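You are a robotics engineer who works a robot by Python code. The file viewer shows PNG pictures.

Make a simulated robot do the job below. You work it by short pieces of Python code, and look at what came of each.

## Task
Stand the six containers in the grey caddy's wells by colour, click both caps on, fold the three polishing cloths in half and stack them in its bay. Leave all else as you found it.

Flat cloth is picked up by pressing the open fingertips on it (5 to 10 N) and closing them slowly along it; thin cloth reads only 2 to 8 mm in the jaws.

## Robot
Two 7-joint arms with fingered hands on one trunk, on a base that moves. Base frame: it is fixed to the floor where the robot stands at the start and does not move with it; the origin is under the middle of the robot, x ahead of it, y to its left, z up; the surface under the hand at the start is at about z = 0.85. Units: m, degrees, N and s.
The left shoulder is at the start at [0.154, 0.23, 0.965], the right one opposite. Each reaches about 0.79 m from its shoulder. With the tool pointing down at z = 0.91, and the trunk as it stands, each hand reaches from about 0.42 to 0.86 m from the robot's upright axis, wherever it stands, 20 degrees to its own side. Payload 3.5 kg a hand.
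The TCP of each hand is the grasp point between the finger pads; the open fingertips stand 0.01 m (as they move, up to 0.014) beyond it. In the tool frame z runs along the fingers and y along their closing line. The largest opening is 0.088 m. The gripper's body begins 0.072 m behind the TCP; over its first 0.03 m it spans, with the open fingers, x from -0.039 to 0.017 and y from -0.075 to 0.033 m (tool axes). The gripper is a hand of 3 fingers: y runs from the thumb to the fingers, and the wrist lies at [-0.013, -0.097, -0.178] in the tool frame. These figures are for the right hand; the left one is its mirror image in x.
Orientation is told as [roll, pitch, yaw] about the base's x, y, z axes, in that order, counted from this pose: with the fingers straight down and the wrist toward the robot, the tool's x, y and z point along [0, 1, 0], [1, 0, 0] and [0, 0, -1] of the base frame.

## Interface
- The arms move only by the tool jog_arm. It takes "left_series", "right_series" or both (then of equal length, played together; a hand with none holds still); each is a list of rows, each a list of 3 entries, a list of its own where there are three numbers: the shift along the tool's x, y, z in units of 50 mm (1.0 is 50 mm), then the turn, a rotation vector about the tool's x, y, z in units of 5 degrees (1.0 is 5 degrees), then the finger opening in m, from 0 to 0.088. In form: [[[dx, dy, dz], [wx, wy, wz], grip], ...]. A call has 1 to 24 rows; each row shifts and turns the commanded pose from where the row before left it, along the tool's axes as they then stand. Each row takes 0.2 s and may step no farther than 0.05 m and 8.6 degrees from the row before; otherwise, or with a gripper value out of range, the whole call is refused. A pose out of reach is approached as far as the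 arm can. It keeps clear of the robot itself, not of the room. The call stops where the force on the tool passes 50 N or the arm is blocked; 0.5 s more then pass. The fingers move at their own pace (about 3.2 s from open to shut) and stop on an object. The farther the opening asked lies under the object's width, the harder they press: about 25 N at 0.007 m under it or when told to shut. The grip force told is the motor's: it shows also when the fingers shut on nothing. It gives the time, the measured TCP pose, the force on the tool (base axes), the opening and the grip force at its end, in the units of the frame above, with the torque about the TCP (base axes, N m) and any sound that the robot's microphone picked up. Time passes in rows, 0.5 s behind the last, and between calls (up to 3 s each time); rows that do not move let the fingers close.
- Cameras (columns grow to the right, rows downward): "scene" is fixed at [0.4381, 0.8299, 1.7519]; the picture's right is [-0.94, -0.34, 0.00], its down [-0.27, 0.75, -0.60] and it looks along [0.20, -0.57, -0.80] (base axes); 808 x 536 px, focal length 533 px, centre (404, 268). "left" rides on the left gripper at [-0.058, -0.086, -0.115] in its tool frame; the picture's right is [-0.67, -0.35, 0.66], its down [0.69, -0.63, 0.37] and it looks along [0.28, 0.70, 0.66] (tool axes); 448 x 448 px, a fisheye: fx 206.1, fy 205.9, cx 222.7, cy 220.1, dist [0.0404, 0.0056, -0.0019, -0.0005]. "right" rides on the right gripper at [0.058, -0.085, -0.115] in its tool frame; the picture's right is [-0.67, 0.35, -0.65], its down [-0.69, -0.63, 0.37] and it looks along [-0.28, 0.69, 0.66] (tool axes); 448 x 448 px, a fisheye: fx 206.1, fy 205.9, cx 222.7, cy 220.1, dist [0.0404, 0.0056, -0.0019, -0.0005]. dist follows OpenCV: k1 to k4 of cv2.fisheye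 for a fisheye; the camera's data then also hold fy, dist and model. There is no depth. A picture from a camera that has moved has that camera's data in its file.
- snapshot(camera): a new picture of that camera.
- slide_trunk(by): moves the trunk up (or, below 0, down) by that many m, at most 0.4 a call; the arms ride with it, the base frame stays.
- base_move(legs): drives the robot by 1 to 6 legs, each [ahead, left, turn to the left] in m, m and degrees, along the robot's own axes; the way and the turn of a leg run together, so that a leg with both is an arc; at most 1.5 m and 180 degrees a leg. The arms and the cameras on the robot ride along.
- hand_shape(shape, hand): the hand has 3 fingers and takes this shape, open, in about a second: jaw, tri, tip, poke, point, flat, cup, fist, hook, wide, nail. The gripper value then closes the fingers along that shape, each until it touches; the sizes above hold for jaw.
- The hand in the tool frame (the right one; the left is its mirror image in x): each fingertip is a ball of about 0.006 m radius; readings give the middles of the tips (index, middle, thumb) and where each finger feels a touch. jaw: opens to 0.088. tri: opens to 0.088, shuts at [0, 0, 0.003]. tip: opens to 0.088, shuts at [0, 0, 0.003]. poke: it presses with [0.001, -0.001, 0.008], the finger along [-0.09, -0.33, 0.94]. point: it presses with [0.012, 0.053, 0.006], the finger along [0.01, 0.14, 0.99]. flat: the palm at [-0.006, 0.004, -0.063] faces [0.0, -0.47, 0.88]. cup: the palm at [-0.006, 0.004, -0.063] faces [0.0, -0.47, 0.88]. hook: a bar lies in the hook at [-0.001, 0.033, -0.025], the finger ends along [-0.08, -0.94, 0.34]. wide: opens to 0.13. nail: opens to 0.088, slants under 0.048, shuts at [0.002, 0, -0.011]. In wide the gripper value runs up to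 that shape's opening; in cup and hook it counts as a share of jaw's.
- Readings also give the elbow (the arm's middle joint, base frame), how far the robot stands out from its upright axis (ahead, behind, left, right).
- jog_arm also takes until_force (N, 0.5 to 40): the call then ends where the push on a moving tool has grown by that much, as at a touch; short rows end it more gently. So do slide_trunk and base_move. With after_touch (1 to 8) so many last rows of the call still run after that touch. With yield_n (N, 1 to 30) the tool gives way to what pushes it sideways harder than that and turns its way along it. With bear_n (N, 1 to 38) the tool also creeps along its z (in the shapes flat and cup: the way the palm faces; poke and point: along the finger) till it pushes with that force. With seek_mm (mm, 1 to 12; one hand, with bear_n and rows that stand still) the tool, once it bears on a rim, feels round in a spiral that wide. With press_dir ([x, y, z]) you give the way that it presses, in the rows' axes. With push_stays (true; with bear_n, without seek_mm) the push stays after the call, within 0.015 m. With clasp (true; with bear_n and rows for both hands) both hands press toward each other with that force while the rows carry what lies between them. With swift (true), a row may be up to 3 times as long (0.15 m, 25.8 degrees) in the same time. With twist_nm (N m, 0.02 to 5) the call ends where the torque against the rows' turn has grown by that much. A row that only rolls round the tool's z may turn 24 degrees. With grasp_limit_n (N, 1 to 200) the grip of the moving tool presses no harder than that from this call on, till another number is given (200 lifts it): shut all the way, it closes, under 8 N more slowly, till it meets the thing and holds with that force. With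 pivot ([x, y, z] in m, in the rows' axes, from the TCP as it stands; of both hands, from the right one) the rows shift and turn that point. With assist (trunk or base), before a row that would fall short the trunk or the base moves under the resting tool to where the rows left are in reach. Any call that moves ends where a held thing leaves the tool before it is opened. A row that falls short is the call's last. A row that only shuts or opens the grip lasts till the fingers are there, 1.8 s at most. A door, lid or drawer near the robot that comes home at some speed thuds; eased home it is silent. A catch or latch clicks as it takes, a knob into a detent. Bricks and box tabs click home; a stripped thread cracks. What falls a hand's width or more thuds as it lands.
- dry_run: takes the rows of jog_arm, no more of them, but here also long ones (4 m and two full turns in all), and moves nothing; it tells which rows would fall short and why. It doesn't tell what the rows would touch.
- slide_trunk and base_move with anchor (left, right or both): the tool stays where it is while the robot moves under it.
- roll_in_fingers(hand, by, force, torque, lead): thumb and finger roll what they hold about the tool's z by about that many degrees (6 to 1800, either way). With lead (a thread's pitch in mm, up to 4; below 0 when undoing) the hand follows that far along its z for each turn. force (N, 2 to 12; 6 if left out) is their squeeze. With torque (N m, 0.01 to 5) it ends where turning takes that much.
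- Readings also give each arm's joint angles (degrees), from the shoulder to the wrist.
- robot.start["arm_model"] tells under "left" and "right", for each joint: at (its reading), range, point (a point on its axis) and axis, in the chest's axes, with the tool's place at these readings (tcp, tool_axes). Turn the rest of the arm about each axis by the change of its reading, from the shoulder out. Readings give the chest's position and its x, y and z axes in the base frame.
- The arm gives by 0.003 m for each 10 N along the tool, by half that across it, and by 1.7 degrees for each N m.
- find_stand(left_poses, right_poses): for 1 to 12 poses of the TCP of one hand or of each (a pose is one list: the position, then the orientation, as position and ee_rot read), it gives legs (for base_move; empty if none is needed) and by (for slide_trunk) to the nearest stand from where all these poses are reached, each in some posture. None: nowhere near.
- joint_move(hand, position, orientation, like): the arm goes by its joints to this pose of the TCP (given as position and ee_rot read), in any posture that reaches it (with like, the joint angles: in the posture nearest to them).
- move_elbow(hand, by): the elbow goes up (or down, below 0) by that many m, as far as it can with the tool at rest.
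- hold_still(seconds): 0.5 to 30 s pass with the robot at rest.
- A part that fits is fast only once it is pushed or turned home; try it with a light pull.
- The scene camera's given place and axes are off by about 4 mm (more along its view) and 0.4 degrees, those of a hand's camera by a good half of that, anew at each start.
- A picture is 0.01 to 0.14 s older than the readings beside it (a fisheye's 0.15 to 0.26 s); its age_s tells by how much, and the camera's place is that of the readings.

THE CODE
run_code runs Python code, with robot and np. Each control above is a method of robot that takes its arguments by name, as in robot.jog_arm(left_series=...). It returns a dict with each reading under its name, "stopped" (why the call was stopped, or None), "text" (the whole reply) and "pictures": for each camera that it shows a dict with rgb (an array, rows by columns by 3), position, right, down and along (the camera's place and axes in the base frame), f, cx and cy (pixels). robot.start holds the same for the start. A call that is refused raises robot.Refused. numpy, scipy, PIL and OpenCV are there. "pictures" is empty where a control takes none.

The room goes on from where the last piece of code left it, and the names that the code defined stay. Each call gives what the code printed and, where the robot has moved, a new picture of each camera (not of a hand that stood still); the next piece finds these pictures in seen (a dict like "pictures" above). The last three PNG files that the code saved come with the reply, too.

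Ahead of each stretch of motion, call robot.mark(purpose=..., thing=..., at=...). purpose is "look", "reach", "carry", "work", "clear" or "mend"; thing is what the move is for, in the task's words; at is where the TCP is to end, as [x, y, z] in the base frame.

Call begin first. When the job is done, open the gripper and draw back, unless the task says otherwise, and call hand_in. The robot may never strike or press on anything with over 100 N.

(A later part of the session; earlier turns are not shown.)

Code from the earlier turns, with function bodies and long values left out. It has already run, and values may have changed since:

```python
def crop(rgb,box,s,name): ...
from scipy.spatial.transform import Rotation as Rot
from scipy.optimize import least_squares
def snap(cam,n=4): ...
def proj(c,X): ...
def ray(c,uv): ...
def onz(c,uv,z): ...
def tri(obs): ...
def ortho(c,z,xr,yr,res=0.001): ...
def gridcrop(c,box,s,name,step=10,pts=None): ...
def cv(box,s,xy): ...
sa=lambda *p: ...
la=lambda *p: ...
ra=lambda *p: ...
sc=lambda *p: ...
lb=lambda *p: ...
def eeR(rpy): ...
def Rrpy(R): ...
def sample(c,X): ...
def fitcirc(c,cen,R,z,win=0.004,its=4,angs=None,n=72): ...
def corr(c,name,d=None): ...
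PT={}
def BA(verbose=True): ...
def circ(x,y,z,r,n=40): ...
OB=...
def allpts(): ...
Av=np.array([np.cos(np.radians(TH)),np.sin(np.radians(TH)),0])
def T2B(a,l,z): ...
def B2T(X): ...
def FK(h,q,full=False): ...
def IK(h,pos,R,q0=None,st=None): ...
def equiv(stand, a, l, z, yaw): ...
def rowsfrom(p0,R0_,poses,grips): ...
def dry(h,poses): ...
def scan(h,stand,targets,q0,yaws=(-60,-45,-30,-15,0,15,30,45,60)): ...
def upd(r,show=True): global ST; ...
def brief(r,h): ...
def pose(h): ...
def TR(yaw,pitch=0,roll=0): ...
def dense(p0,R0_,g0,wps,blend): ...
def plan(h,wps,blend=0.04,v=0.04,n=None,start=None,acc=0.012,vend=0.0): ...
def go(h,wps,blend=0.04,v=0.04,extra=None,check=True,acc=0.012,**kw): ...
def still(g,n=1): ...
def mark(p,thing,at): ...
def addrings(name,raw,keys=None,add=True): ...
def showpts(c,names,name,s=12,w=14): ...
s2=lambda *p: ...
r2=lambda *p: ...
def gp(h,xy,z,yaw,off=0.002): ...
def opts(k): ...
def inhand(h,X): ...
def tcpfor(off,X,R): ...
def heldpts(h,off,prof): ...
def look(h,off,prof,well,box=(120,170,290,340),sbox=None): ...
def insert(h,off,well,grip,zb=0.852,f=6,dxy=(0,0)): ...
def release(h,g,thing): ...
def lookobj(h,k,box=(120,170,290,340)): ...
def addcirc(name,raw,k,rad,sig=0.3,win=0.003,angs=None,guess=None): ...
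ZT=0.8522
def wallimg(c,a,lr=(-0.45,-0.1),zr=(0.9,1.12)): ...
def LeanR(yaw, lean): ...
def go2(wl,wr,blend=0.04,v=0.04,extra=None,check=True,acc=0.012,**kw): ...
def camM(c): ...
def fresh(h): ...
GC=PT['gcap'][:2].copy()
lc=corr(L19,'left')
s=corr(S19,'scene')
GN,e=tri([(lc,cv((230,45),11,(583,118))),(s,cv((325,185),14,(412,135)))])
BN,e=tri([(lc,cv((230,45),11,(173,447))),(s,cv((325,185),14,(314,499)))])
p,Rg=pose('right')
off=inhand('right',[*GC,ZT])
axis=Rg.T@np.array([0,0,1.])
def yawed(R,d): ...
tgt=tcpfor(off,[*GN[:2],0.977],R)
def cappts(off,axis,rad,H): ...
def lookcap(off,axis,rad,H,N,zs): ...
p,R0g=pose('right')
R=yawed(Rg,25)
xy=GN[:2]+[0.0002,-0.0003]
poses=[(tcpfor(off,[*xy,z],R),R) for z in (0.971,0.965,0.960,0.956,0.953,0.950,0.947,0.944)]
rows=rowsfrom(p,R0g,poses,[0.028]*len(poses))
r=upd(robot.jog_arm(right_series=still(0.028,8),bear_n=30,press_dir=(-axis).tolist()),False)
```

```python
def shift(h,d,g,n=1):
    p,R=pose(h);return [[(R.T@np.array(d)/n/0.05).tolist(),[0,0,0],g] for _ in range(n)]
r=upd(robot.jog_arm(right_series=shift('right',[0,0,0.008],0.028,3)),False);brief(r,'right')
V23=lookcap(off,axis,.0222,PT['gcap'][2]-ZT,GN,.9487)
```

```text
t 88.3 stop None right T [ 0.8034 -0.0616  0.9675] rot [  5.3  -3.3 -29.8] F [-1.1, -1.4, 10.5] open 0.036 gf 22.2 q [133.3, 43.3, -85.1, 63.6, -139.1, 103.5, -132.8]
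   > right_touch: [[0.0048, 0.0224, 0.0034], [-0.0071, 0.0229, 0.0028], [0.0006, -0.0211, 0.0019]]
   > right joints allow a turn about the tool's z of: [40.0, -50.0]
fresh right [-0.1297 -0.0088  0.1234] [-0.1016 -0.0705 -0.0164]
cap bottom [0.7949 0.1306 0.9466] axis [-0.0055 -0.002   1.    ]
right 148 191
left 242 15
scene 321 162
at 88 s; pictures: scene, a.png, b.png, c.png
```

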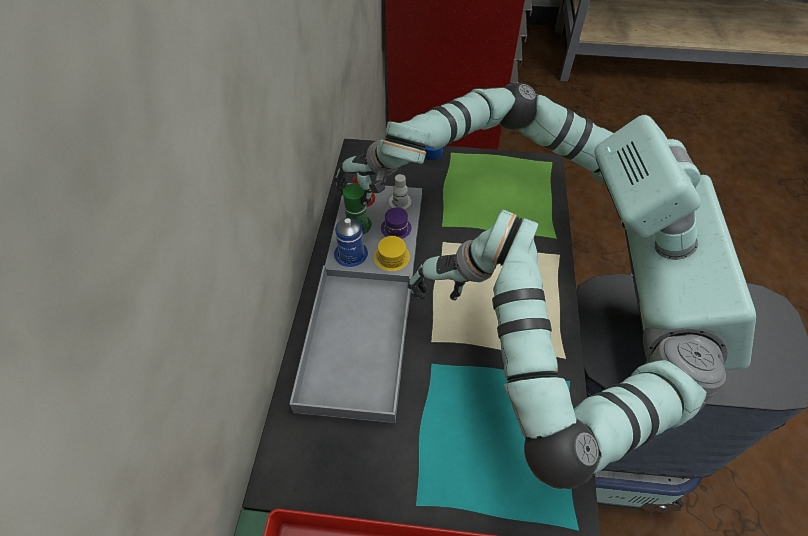

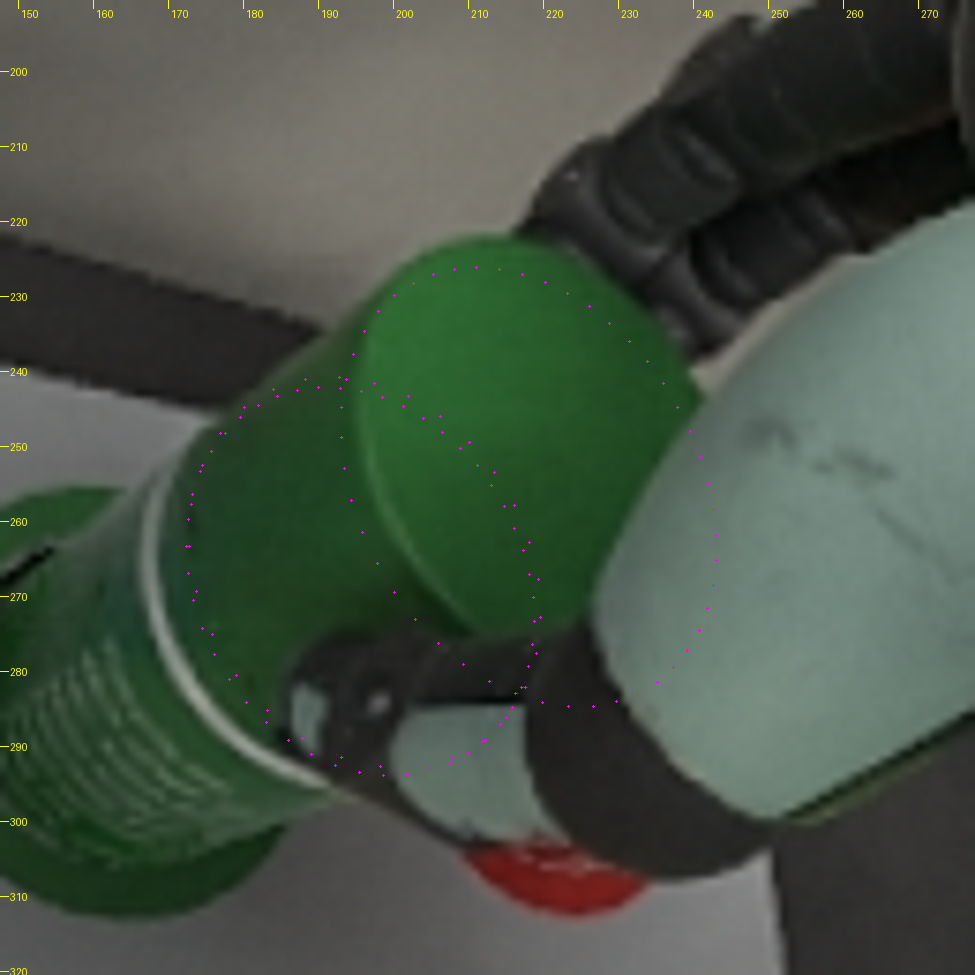

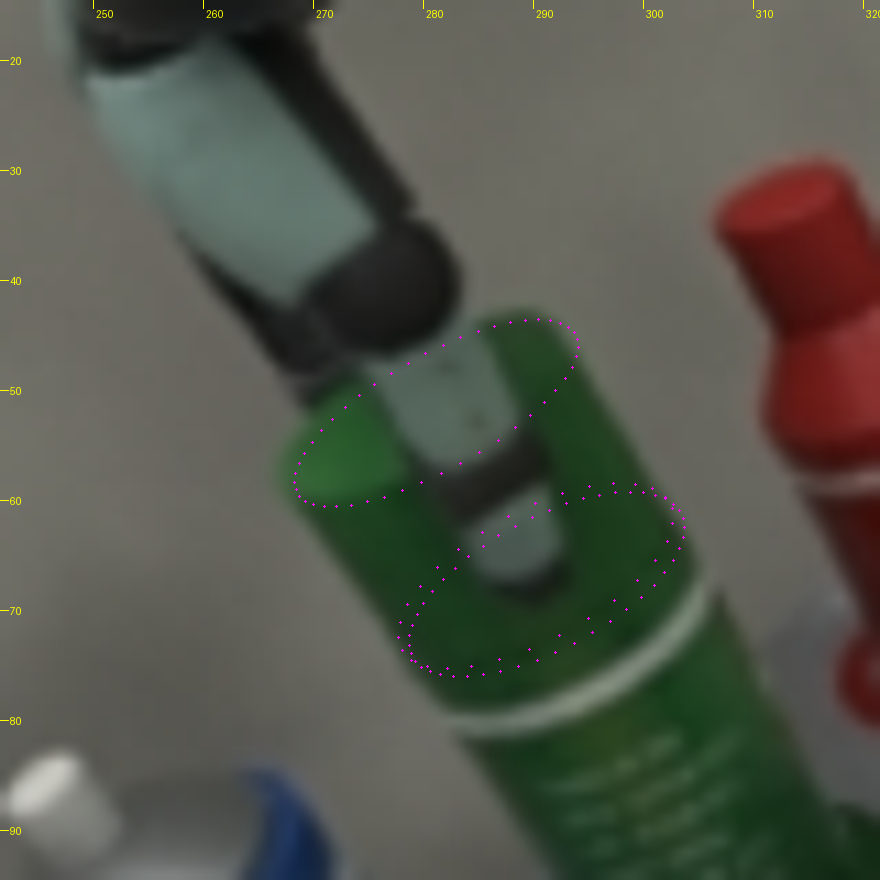

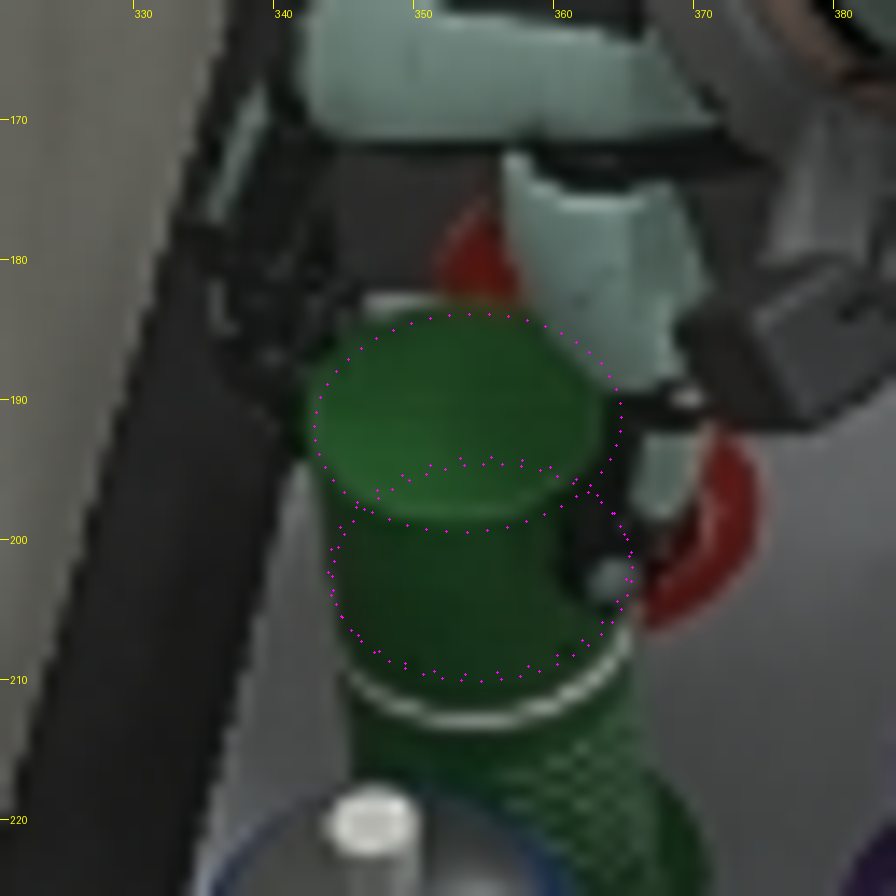

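```python
r=upd(robot.jog_arm(right_series=shift('right',[0,0,0.010],0.028,3)),False);brief(r,'right')
V23=lookcap(off,axis,.0222,PT['gcap'][2]-ZT,GN,.9487)
```

```text
t 89.1 stop None right T [ 0.8054 -0.0619  0.9697] rot [  5.   -3.  -29.8] F [-1.1, 0.7, -4.6] open 0.0353 gf 22.2 q [134.0, 43.2, -85.4, 63.1, -138.7, 104.0, -133.6]
   > right_touch: [[0.0044, 0.023, 0.003], [-0.0063, 0.0221, 0.0027], [0.0004, -0.0211, 0.0014]]
   > right joints allow a turn about the tool's z of: [30.0, -50.0]
fresh right [-0.4475 -0.1014  0.4023] [-0.0501 -0.1024  0.0259]
cap bottom [0.7965 0.1306 0.9491] axis [0.0002 0.0009 1.    ]
right 145 194
left 243 15
scene 321 162
at 89 s; pictures: scene, right, a.png, b.png, c.png
```

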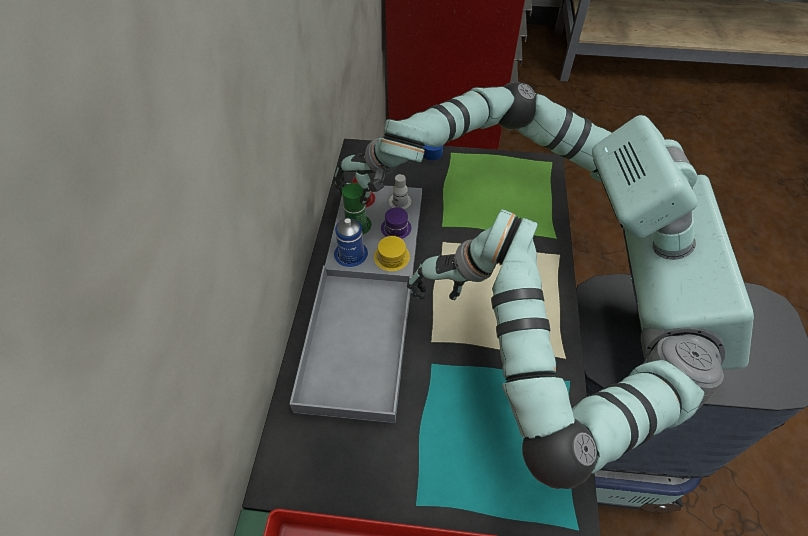

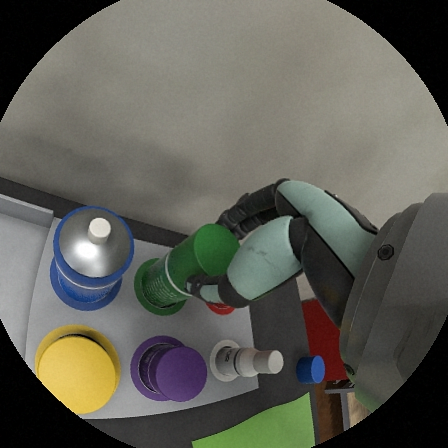

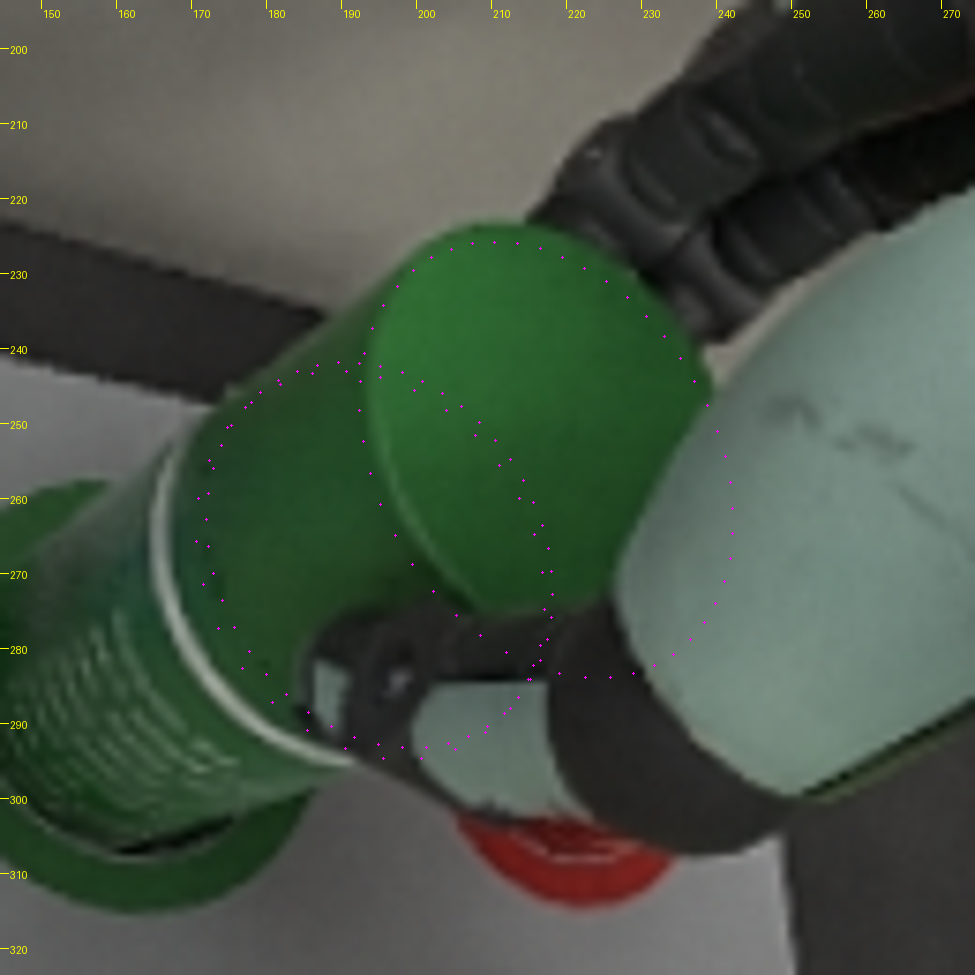

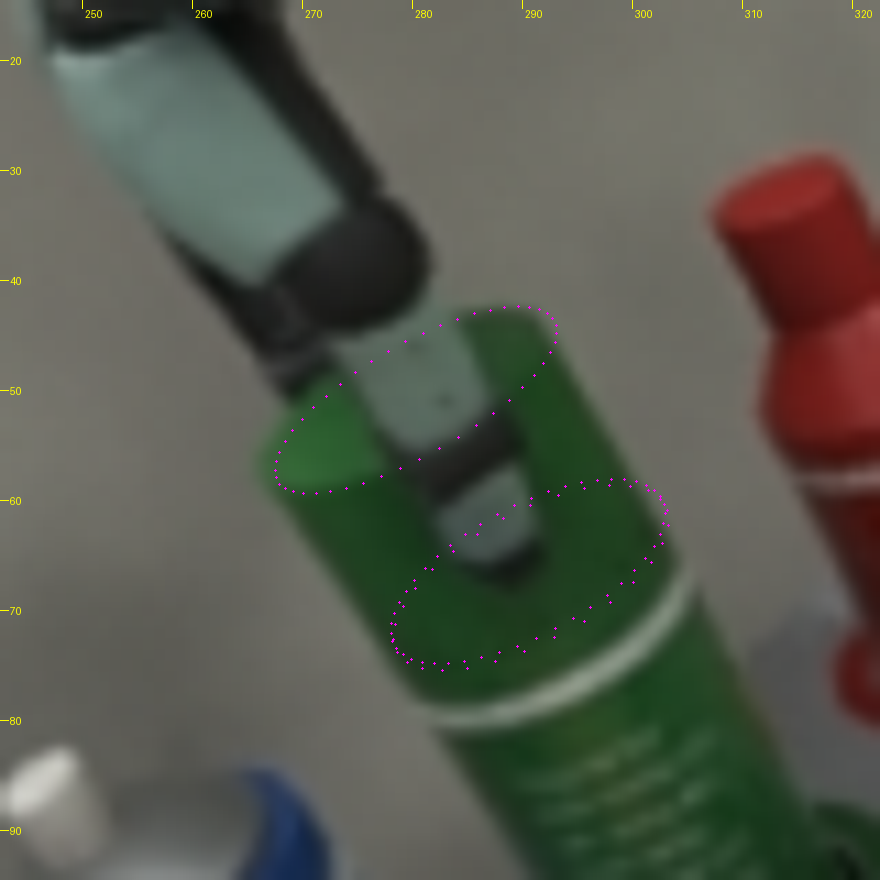

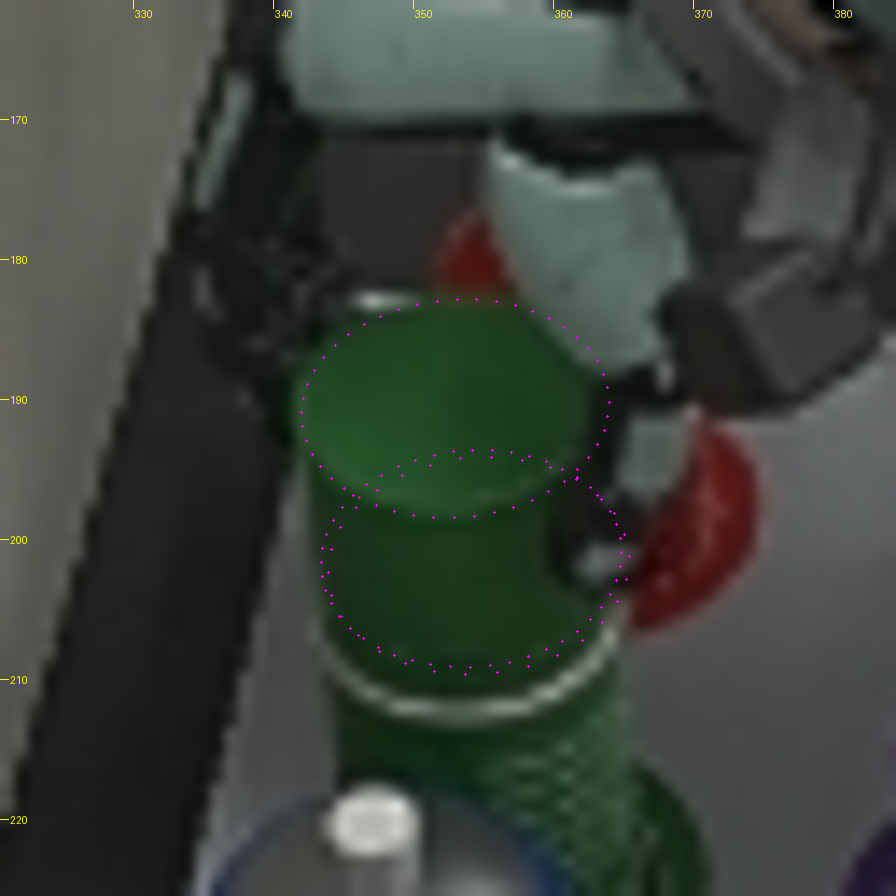

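```python
for yaw in(-20,-10,0):
  for lean in (0,5):
    print(yaw,lean,[ (lambda q,e:(q.round()[[3,6]],round(e,1)))(*IK('right',X,LeanR(yaw,lean))) for X in (T2B(.8035,.019,1.015),T2B(.8035,.019,.975),T2B(.659,-.341,.873))])
p,R=pose('right');mark('clear','green cap',p+[0,0,0.05])
r=upd(robot.jog_arm(right_series=shift('right',[-0.001,0,-0.002],0.028,1)+still(0.056)),False);brief(r,'right')
BC=PT['bcap2'][:2].copy();RB=LeanR(-15,5)
g=np.array([*BC,0.870])+RB@np.array([0.002,0,-0.003])
mark('reach','blue cap',g)
p,R=pose('right')
r=go('right',[(p+[0,0,0.045],R,0.056),(T2B(.70,-.26,1.0),RB,0.066),(g+[0,0,0.07],RB,0.066),(g+[0,0,0.05],RB,0.066)],blend=[0.02,0.05,0.02],v=0.04)
OB['bcap']=(*BC,[(ZT,.0258),(.8845,.0258)])
R24,S24=lookobj('right','bcap')
```

```text
-20 0 [(array([  26., -159.]), np.float64(0.0)), (array([  40., -150.]), np.float64(0.0)), (array([ 111., -141.]), np.float64(0.0))]
-20 5 [(array([  42., -148.]), np.float64(0.0)), (array([  51., -141.]), np.float64(0.0)), (array([ 115., -135.]), np.float64(0.0))]
-10 0 [(array([  35., -162.]), np.float64(0.0)), (array([  46., -154.]), np.float64(0.0)), (array([ 110., -151.]), np.float64(0.0))]
-10 5 [(array([  48., -153.]), np.float64(0.0)), (array([  56., -146.]), np.float64(0.0)), (array([ 114., -145.]), np.float64(0.0))]
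0 0 [(array([  40., -169.]), np.float64(0.0)), (array([  50., -161.]), np.float64(0.0)), (array([ 108., -164.]), np.float64(0.0))]
0 5 [(array([  51., -160.]), np.float64(0.0)), (array([  58., -154.]), np.float64(0.0)), (array([ 112., -158.]), np.float64(0.0))]
t 90.8 stop None right T [ 0.8039 -0.0612  0.9688] rot [  5.1  -3.1 -29.8] F [1.9, 0.6, -0.9] open 0.0554 gf 0.1 q [133.9, 43.3, -85.4, 63.6, -138.8, 103.9, -133.1]
   > right joints allow a turn about the tool's z of: [30.0, -50.0]
t 94.4 stop None right T [ 0.6589 -0.3379  0.9219] rot [  1.3  -4.9 -15.3] F [1.4, -2.0, 0.3] open 0.065 gf 0.2 q [122.3, 104.1, -83.2, 112.2, -126.1, 81.6, -147.9]
   > right joints allow a turn about the tool's z of: [320.0, -20.0]
   rows 13 err [-0.0009  0.001  -0.0011]
at 94 s; pictures: scene, right, a.png, b.png
```

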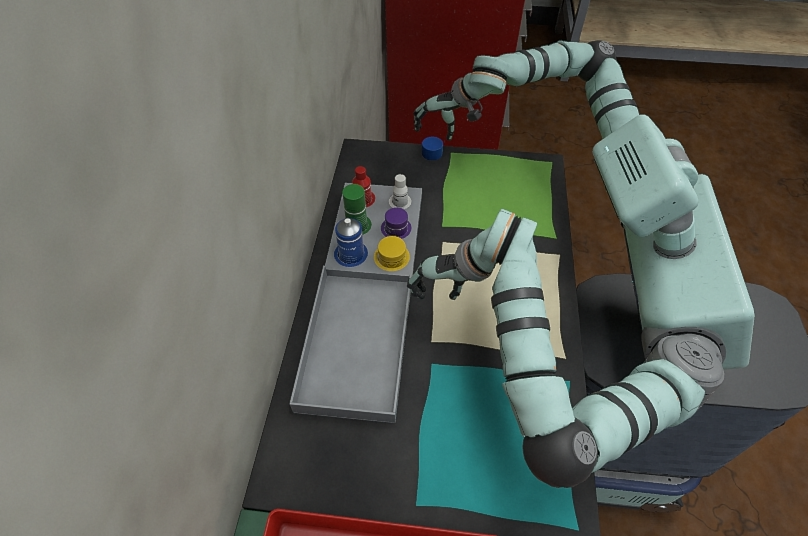

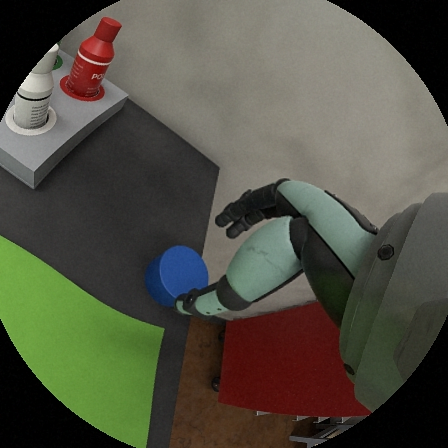

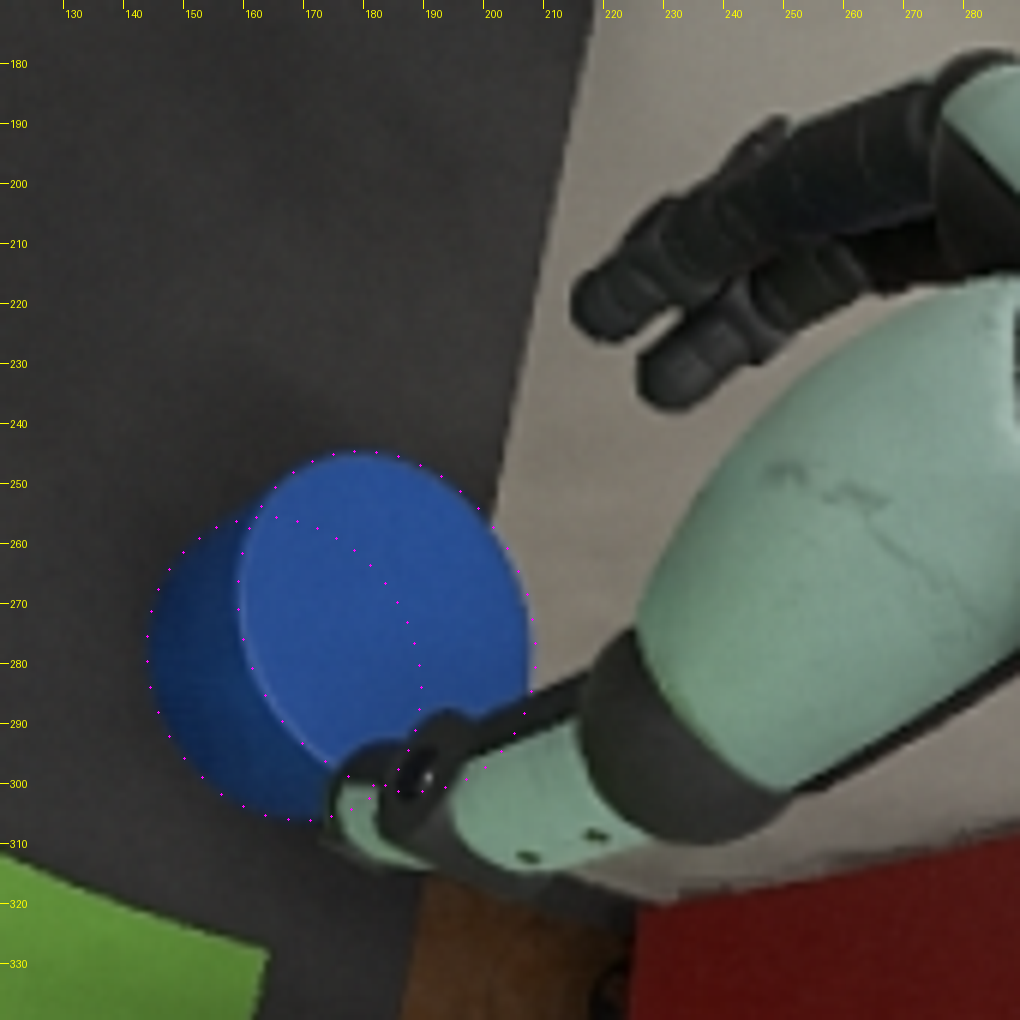

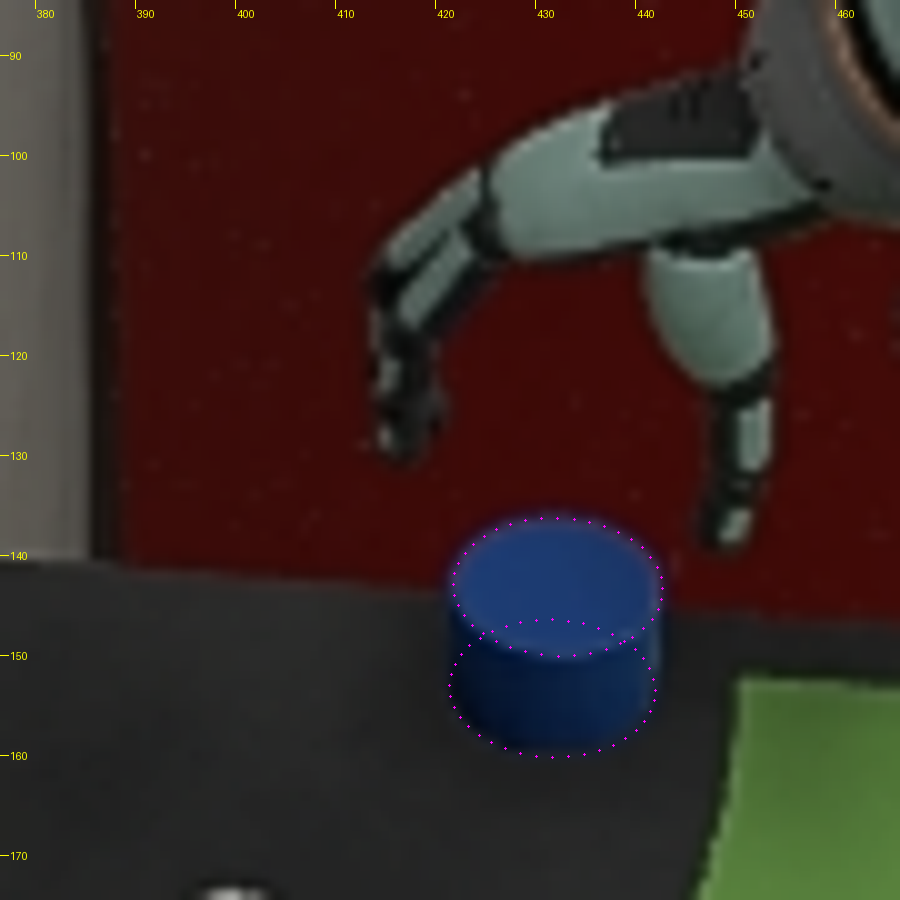

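```python
r=go('right',[(g,RB,0.066)],v=0.03,extra=still(0.034),grasp_limit_n=14)
assert 0.04<r['right_opening']<0.054
fresh('right');p,Rb=pose('right')
off=inhand('right',[*BC,ZT]);axis=Rb.T@np.array([0,0,1.]);print(off,axis)
R=yawed(Rb,5)
tgt=tcpfor(off,[*BN[:2],0.987],R)
mark('carry','blue cap',tgt-[0,0,0.028])
r=go('right',[(p+[0,0,0.05],Rb,0.034),(T2B(.70,-.2,1.022),Rb,0.034),(tgt+[0,0,0.013],R,0.034),(tgt,R,0.034)],blend=[0.025,0.04,0.01],v=0.04)
V25=lookcap(off,axis,.0258,.8845-ZT,BN,.9587)
```

```text
t 96.7 stop None right T [ 0.6592 -0.3395  0.8733] rot [  1.3  -4.7 -14.8] F [0.8, 0.2, -1.2] open 0.0419 gf 13.4 q [116.1, 104.8, -85.3, 115.2, -128.2, 73.2, -140.8]
   > right_touch: [[0.004, 0.024, 0.003], [-0.0092, 0.0242, 0.0028], [0.0, -0.024, 0.0039]]
   > right joints allow a turn about the tool's z of: [330.0, -20.0]
   rows 5 err [-0.0002 -0.0004  0.0003]
fresh right [-0.2052  0.0891  0.1487] [-0.0804 -0.0881 -0.018 ]
[-0.002  -0.0011  0.0212] [ 0.0212  0.0835 -0.9963]
t 101.0 stop None right T [0.8032 0.0184 1.0091] rot [  1.5  -4.8 -10. ] F [0.1, -0.1, -0.9] open 0.0419 gf 13.7 q [137.8, 33.1, -82.6, 51.2, -132.1, 96.7, -150.5]
   > right_touch: [[0.0048, 0.0231, 0.0025], [-0.008, 0.0246, 0.0028], [-0.0015, -0.0255, 0.0014]]
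   > right joints allow a turn about the tool's z of: [20.0, -20.0]
   rows 16 err [ 0.0002 -0.0004  0.0009]
fresh right [ 0.0409 -0.0075  0.0646] [-0.0078 -0.0372  0.0402]
cap bottom [0.7763 0.2086 0.9879] axis [-0.0005 -0.0048  1.    ]
right 124 204
left 205 44
scene 314 188
at 101 s; pictures: scene, right, a.png, b.png, c.png
```

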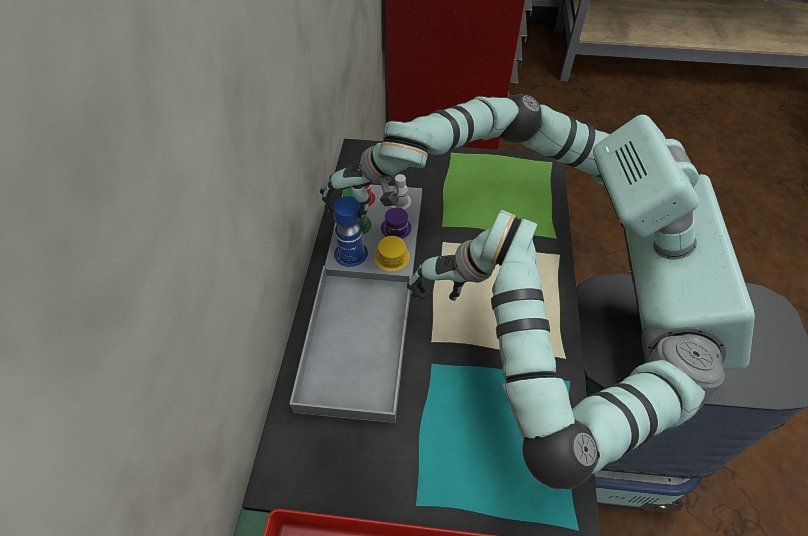

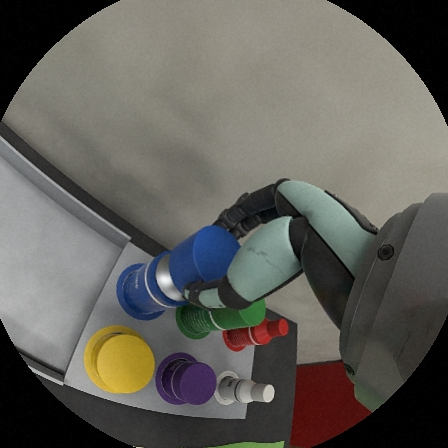

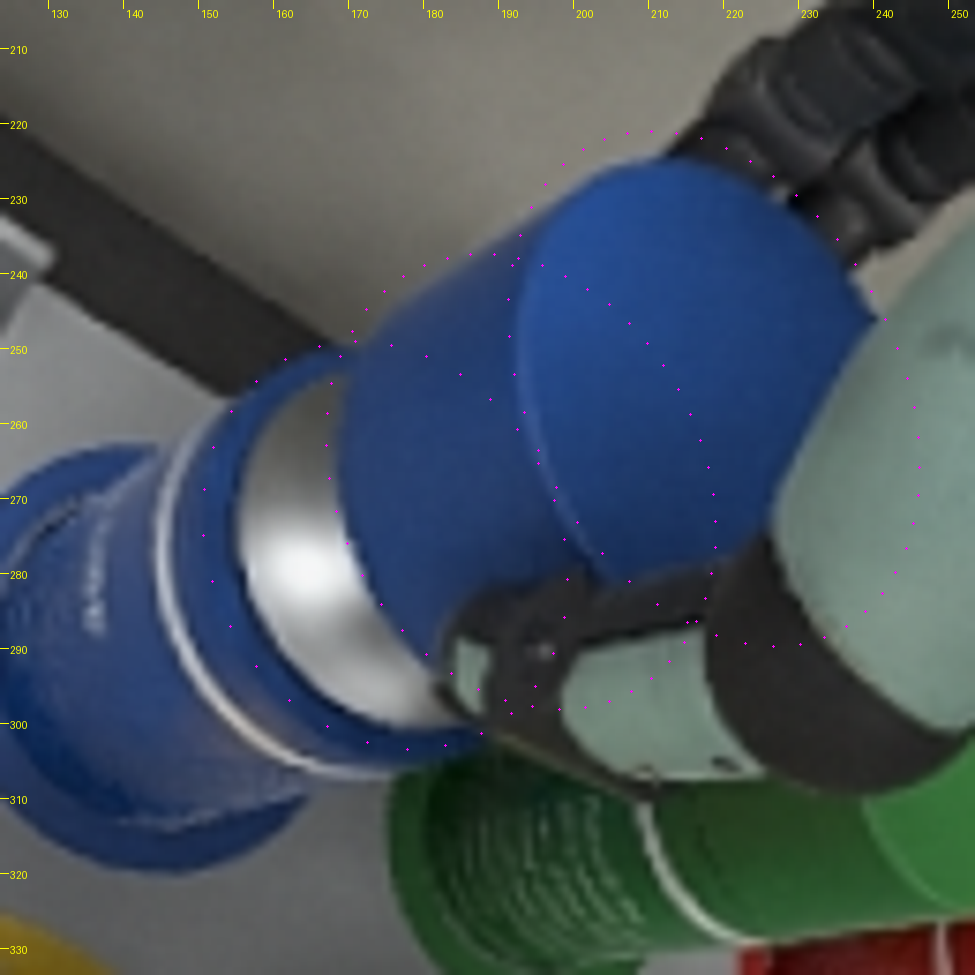

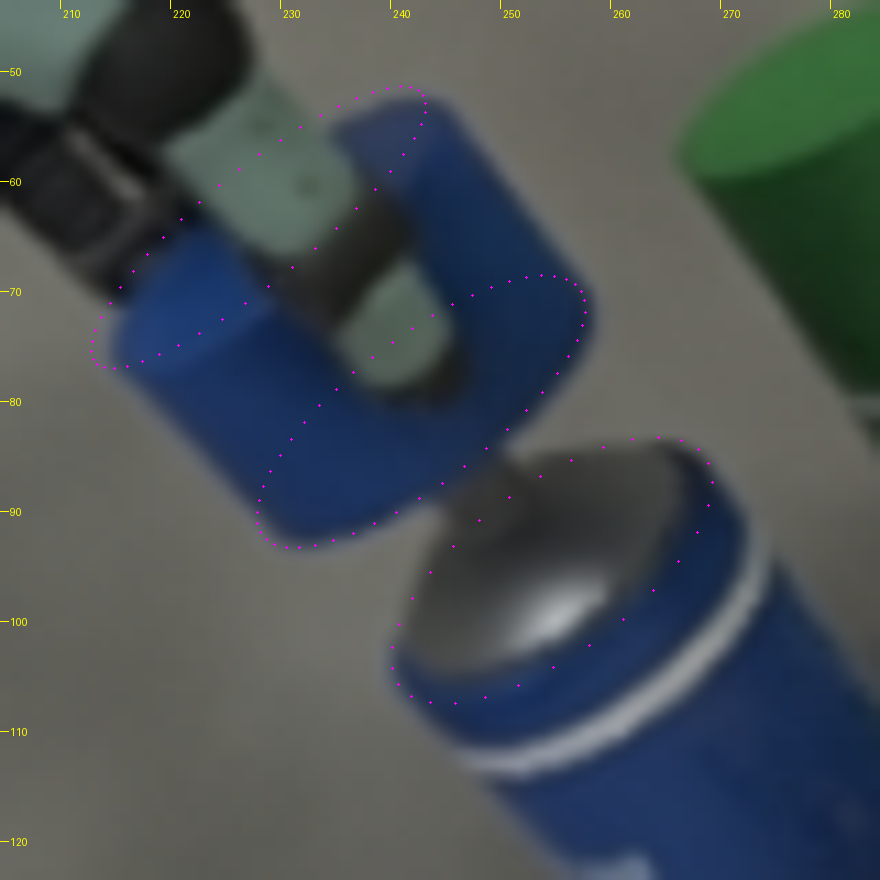

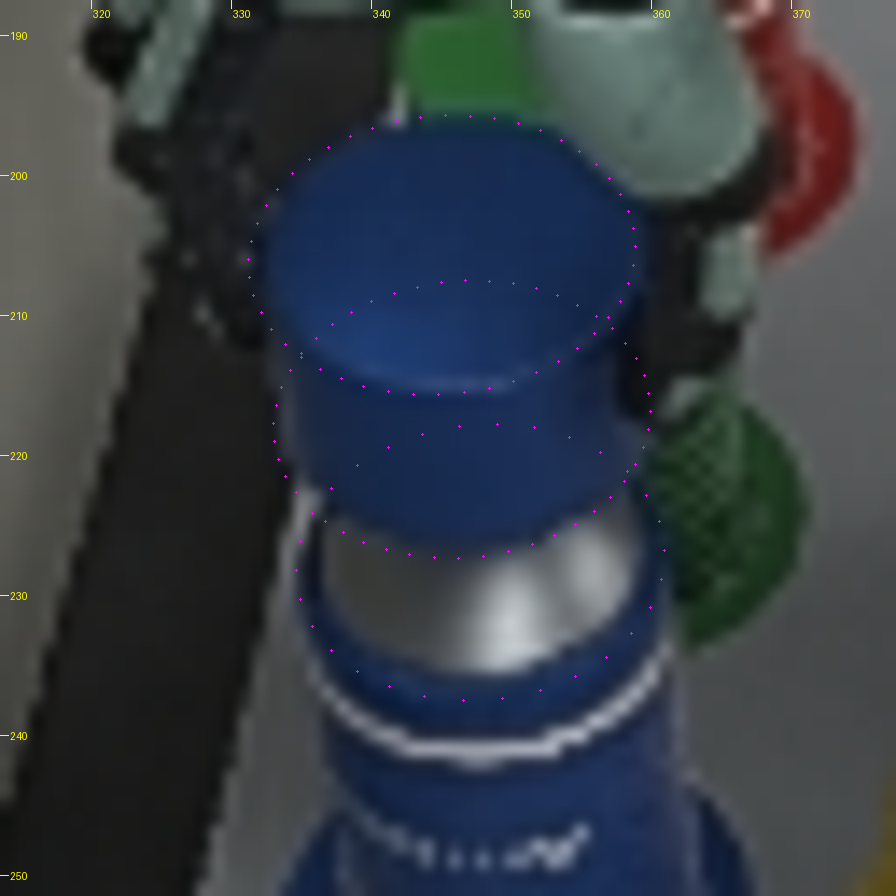

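```python
E=[('right',V25[0],(124,204),7.5,1,[(665,157),(600,177),(545,225),(520,330),(522,400),(547,490),(590,560),(740,180),(800,222),(850,280),(875,320)]),
('right',V25[0],(124,204),7.5,0,[(372,340),(345,400),(338,460),(348,530),(380,605),(420,660)]),
('left',V25[1],(205,44),11,1,[(113,350),(125,372),(170,372),(220,350),(415,94),(445,106),(370,103),(140,290)]),
('left',V25[1],(205,44),11,0,[(265,520),(290,547),(330,545),(400,517),(480,462),(560,385),(595,320),(585,285)]),
('scene',V25[2],(314,188),14,1,[(262,260),(350,375),(440,388),(520,378),(400,125),(480,117),(645,250)]),
('scene',V25[2],(314,188),14,0,[(330,515),(400,552),(470,557),(550,543)])]
def fitcap(E,b0,rad,H):
    a=np.linspace(0,2*np.pi,720)[:,None]
    def f(x):
        ax=np.array([x[3],x[4],1]);ax/=np.linalg.norm(ax);u=np.cross(ax,[1,0,0]);u/=np.linalg.norm(u);v=np.cross(ax,u);C=x[5]*(np.cos(a)*u+np.sin(a)*v);r=[]
        for n,raw,box,s_,top,P_ in E:
            uv=proj(corr(raw,n),x[:3]+ax*H*top+C);T=np.gradient(uv,axis=0);T/=np.linalg.norm(T,axis=1)[:,None]
            for q in P_:
                d=uv-cv(box,s_,q);i=np.argmin((d**2).sum(1));r.append(d[i,0]*T[i,1]-d[i,1]*T[i,0])
        return np.array(r)
    s=least_squares(f,[*b0,0,0,rad],x_scale=[.001]*3+[.02,.02,.001],loss='soft_l1',f_scale=.5);print(s.x,np.sqrt(np.mean(s.fun**2)));return s.x
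p,R=pose('right');x=fitcap(E,p+R@off,.0258,.0320);print((x[:3]-(p+R@off))*1000,np.degrees(x[3:5]))
c=corr(V25[0],'right');print(fitcirc(c,BN,.0258,.9587,angs=np.arange(70,220,4),win=.002),BN)
```

```text
[ 0.7764  0.2068  0.9865 -0.0192 -0.0114  0.0253] 0.4403980916585358
[ 0.0514 -1.7344 -1.4132] [-1.099  -0.6522]
(array([0.7756, 0.2072]), np.float64(0.027175654636847284), np.float64(0.0005157715049559884)) [0.7761 0.2089 0.98  ]
at 101 s; pictures: none, as the robot has not moved
```

```python
p,R0b=pose('right');ax=np.array([x[3],x[4],1]);ax/=np.linalg.norm(ax)
off=R0b.T@(x[:3]-p);axis=R0b.T@ax
R=Rot.from_rotvec(np.cross(ax,[0,0,1])*0.8).as_matrix()@R0b
xy=np.array([0.7760,0.2086])
mark('work','blue cap',tcpfor(off,[*xy,0.958],R))
poses=[(tcpfor(off,[*xy,z],R),R) for z in (0.981,0.975,0.970,0.966,0.963,0.960,0.957,0.954,0.951)]
rows=rowsfrom(p,R0b,poses,[0.034]*len(poses))
r=upd(robot.jog_arm(right_series=rows,until_force=8,grasp_limit_n=22),False);brief(r,'right')
V26=lookcap(off,axis,.0255,.032,BN,.9587)
```

```text
t 103.5 stop stopped in row 9 (right hand): the force on the tool changed by as much as was asked; the commanded pose now lies on the row's line, as far along as the tool got right T [0.804  0.0205 0.9822] rot [ 0.7 -3.9 -9.9] F [1.6, 0.5, 1.0] open 0.0399 gf 20.5 q [135.6, 33.1, -83.4, 53.5, -132.4, 95.5, -148.1]
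   > right_touch: [[0.0035, 0.0239, 0.0026], [-0.009, 0.0254, 0.0028], [0.0007, -0.0252, 0.003]]
   > right joints allow a turn about the tool's z of: [30.0, -30.0]
   > stopped in row 9 (right hand): the force on the tool changed by as much as was asked; the commanded pose now lies on the row's line, as far along as the tool got
fresh right [-0.041   0.1775  0.0799] [-0.024  -0.0915  0.0277]
cap bottom [0.7763 0.2089 0.9597] axis [-0.0054  0.0038  1.    ]
right 146 196
left 205 44
scene 314 188
at 104 s; pictures: scene, right, a.png, b.png, c.png
```

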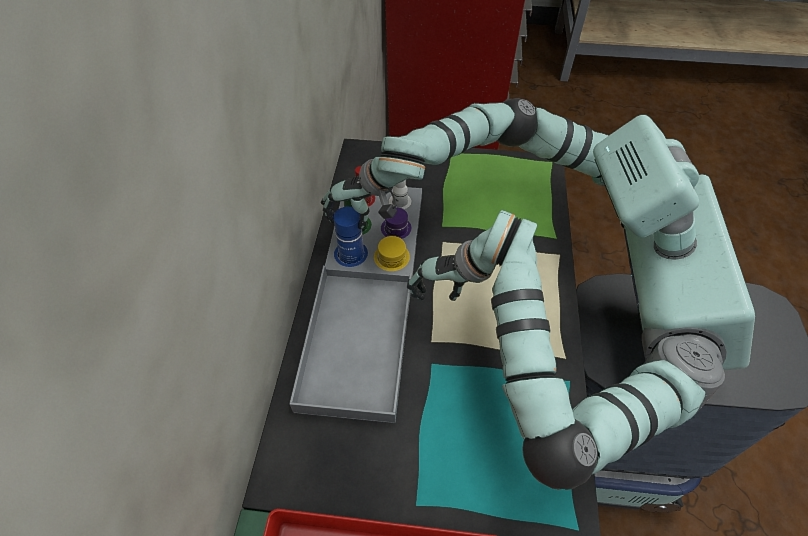

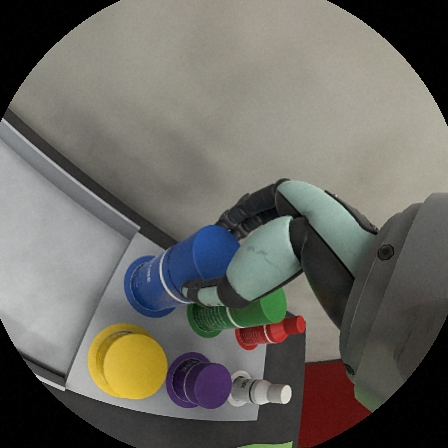

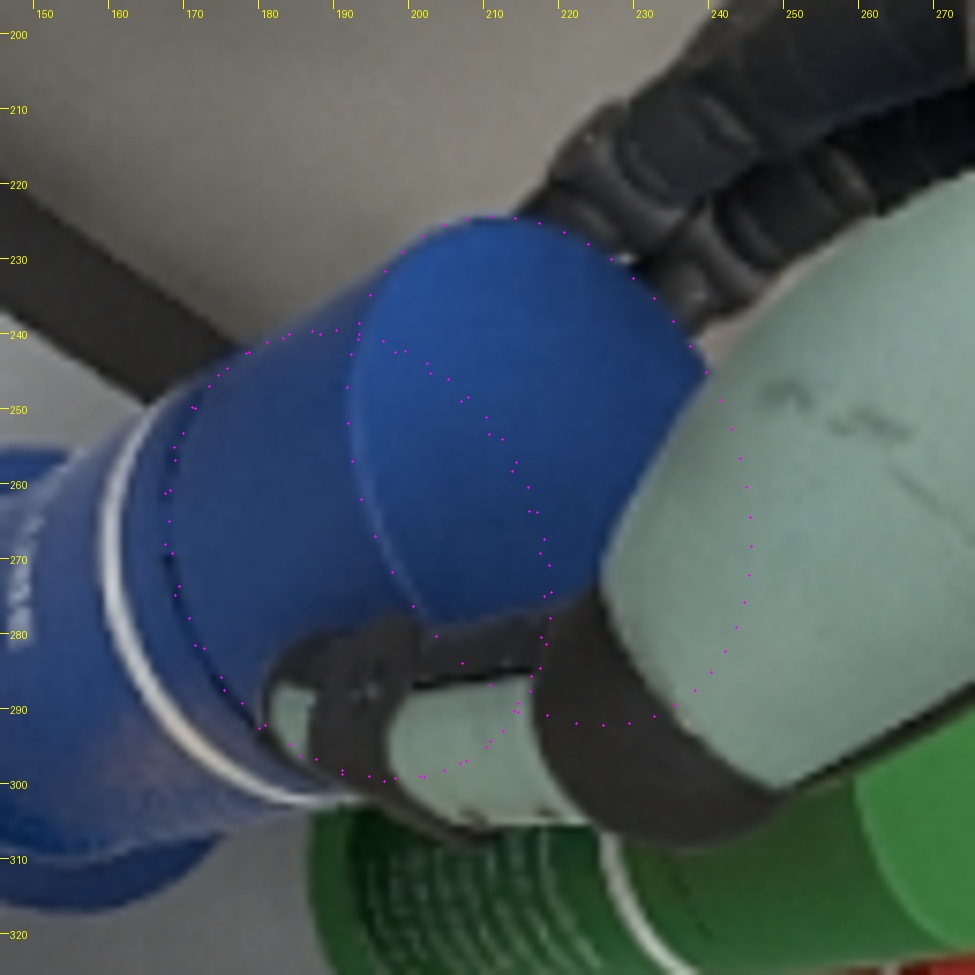

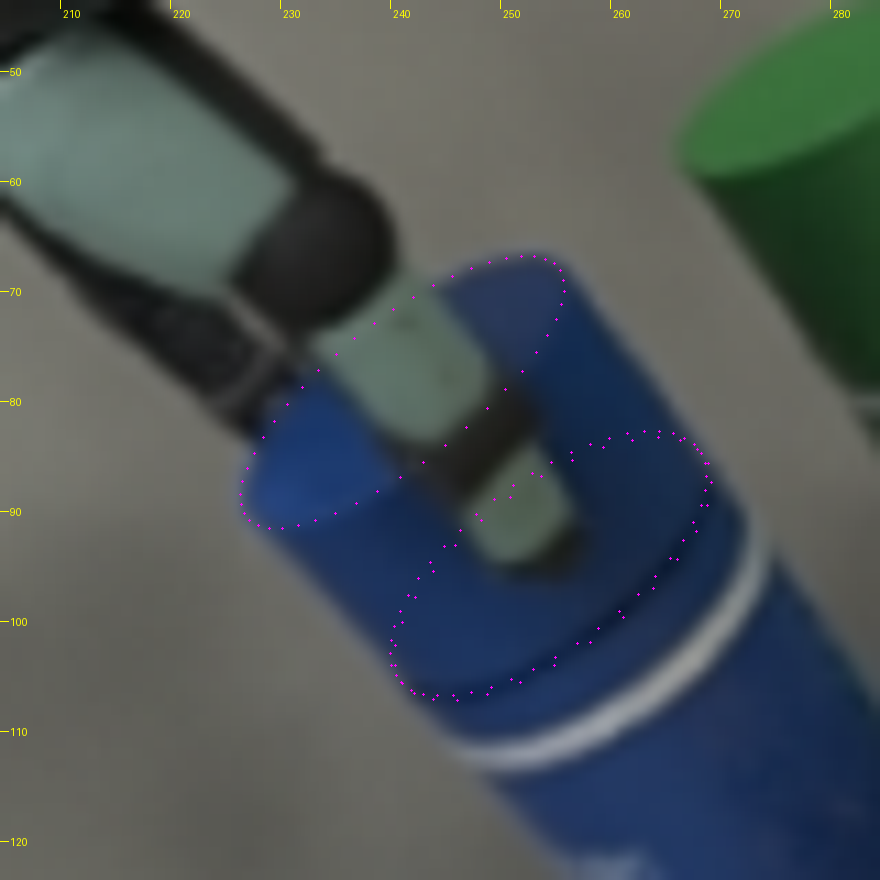

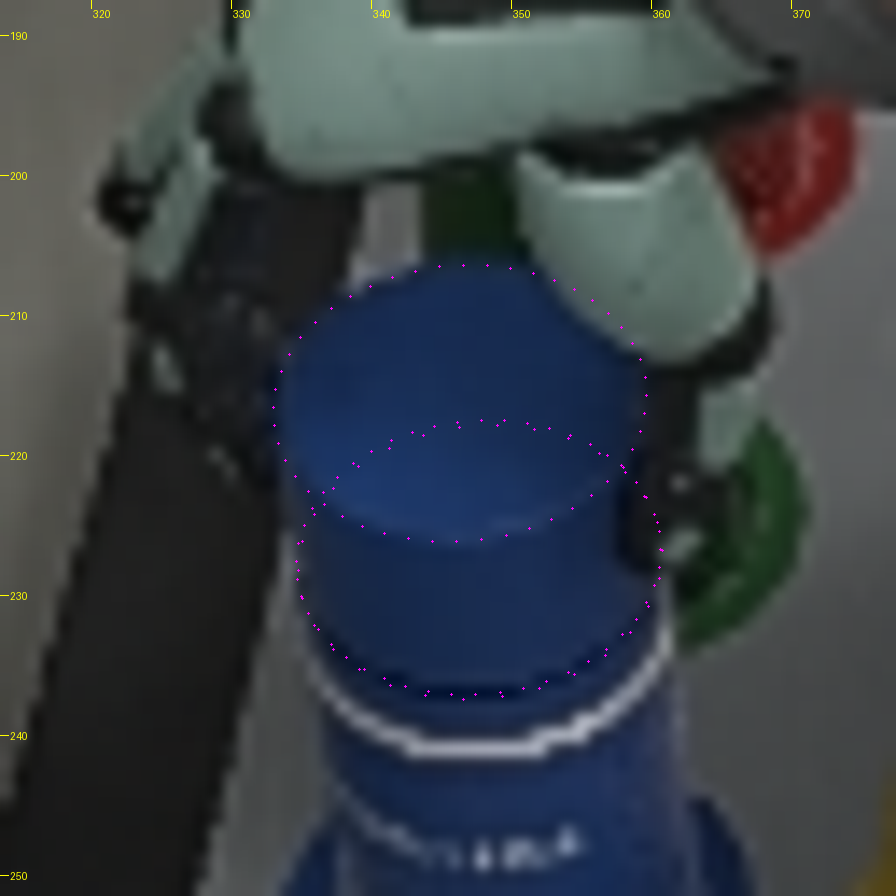

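```python
r=upd(robot.jog_arm(right_series=still(0.034,8),bear_n=30,press_dir=(-axis).tolist()),False);brief(r,'right')
if 'snap' in r['text']:
    r=upd(robot.jog_arm(right_series=shift('right',[0,0,0.021],0.034,4)),False);brief(r,'right')
V27=lookcap(off,axis,.0255,.032,BN,.9587)
```

```text
t 105.2 stop None right T [0.8024 0.0208 0.9773] rot [ 1.  -4.6 -9.9] F [2.4, 4.1, 28.5] open 0.0413 gf 22.2 q [134.6, 33.6, -83.4, 54.9, -132.9, 94.4, -146.3]
   > right_touch: [[0.005, 0.0262, 0.0027], [-0.0095, 0.0263, 0.003], [0.0004, -0.0244, 0.0017]]
   > right joints allow a turn about the tool's z of: [30.0, -30.0]
   > heard: snap
t 106.5 stop None right T [0.8043 0.0193 0.9844] rot [ 0.8 -4.1 -9.9] F [1.2, 0.6, -6.3] open 0.0396 gf 20.9 q [136.1, 33.4, -83.8, 53.8, -132.0, 95.4, -147.9]
   > right_touch: [[0.0048, 0.0249, 0.0027], [-0.0085, 0.0257, 0.0024], [0.0002, -0.0243, 0.0023]]
   > right joints allow a turn about the tool's z of: [30.0, -30.0]
fresh right [-0.2852  0.2255  0.1269] [-0.0637 -0.0801  0.0286]
cap bottom [0.7766 0.2079 0.9619] axis [-0.0086  0.0025  1.    ]
right 143 197
left 206 44
scene 314 188
at 107 s; pictures: scene, a.png, b.png, c.png
```

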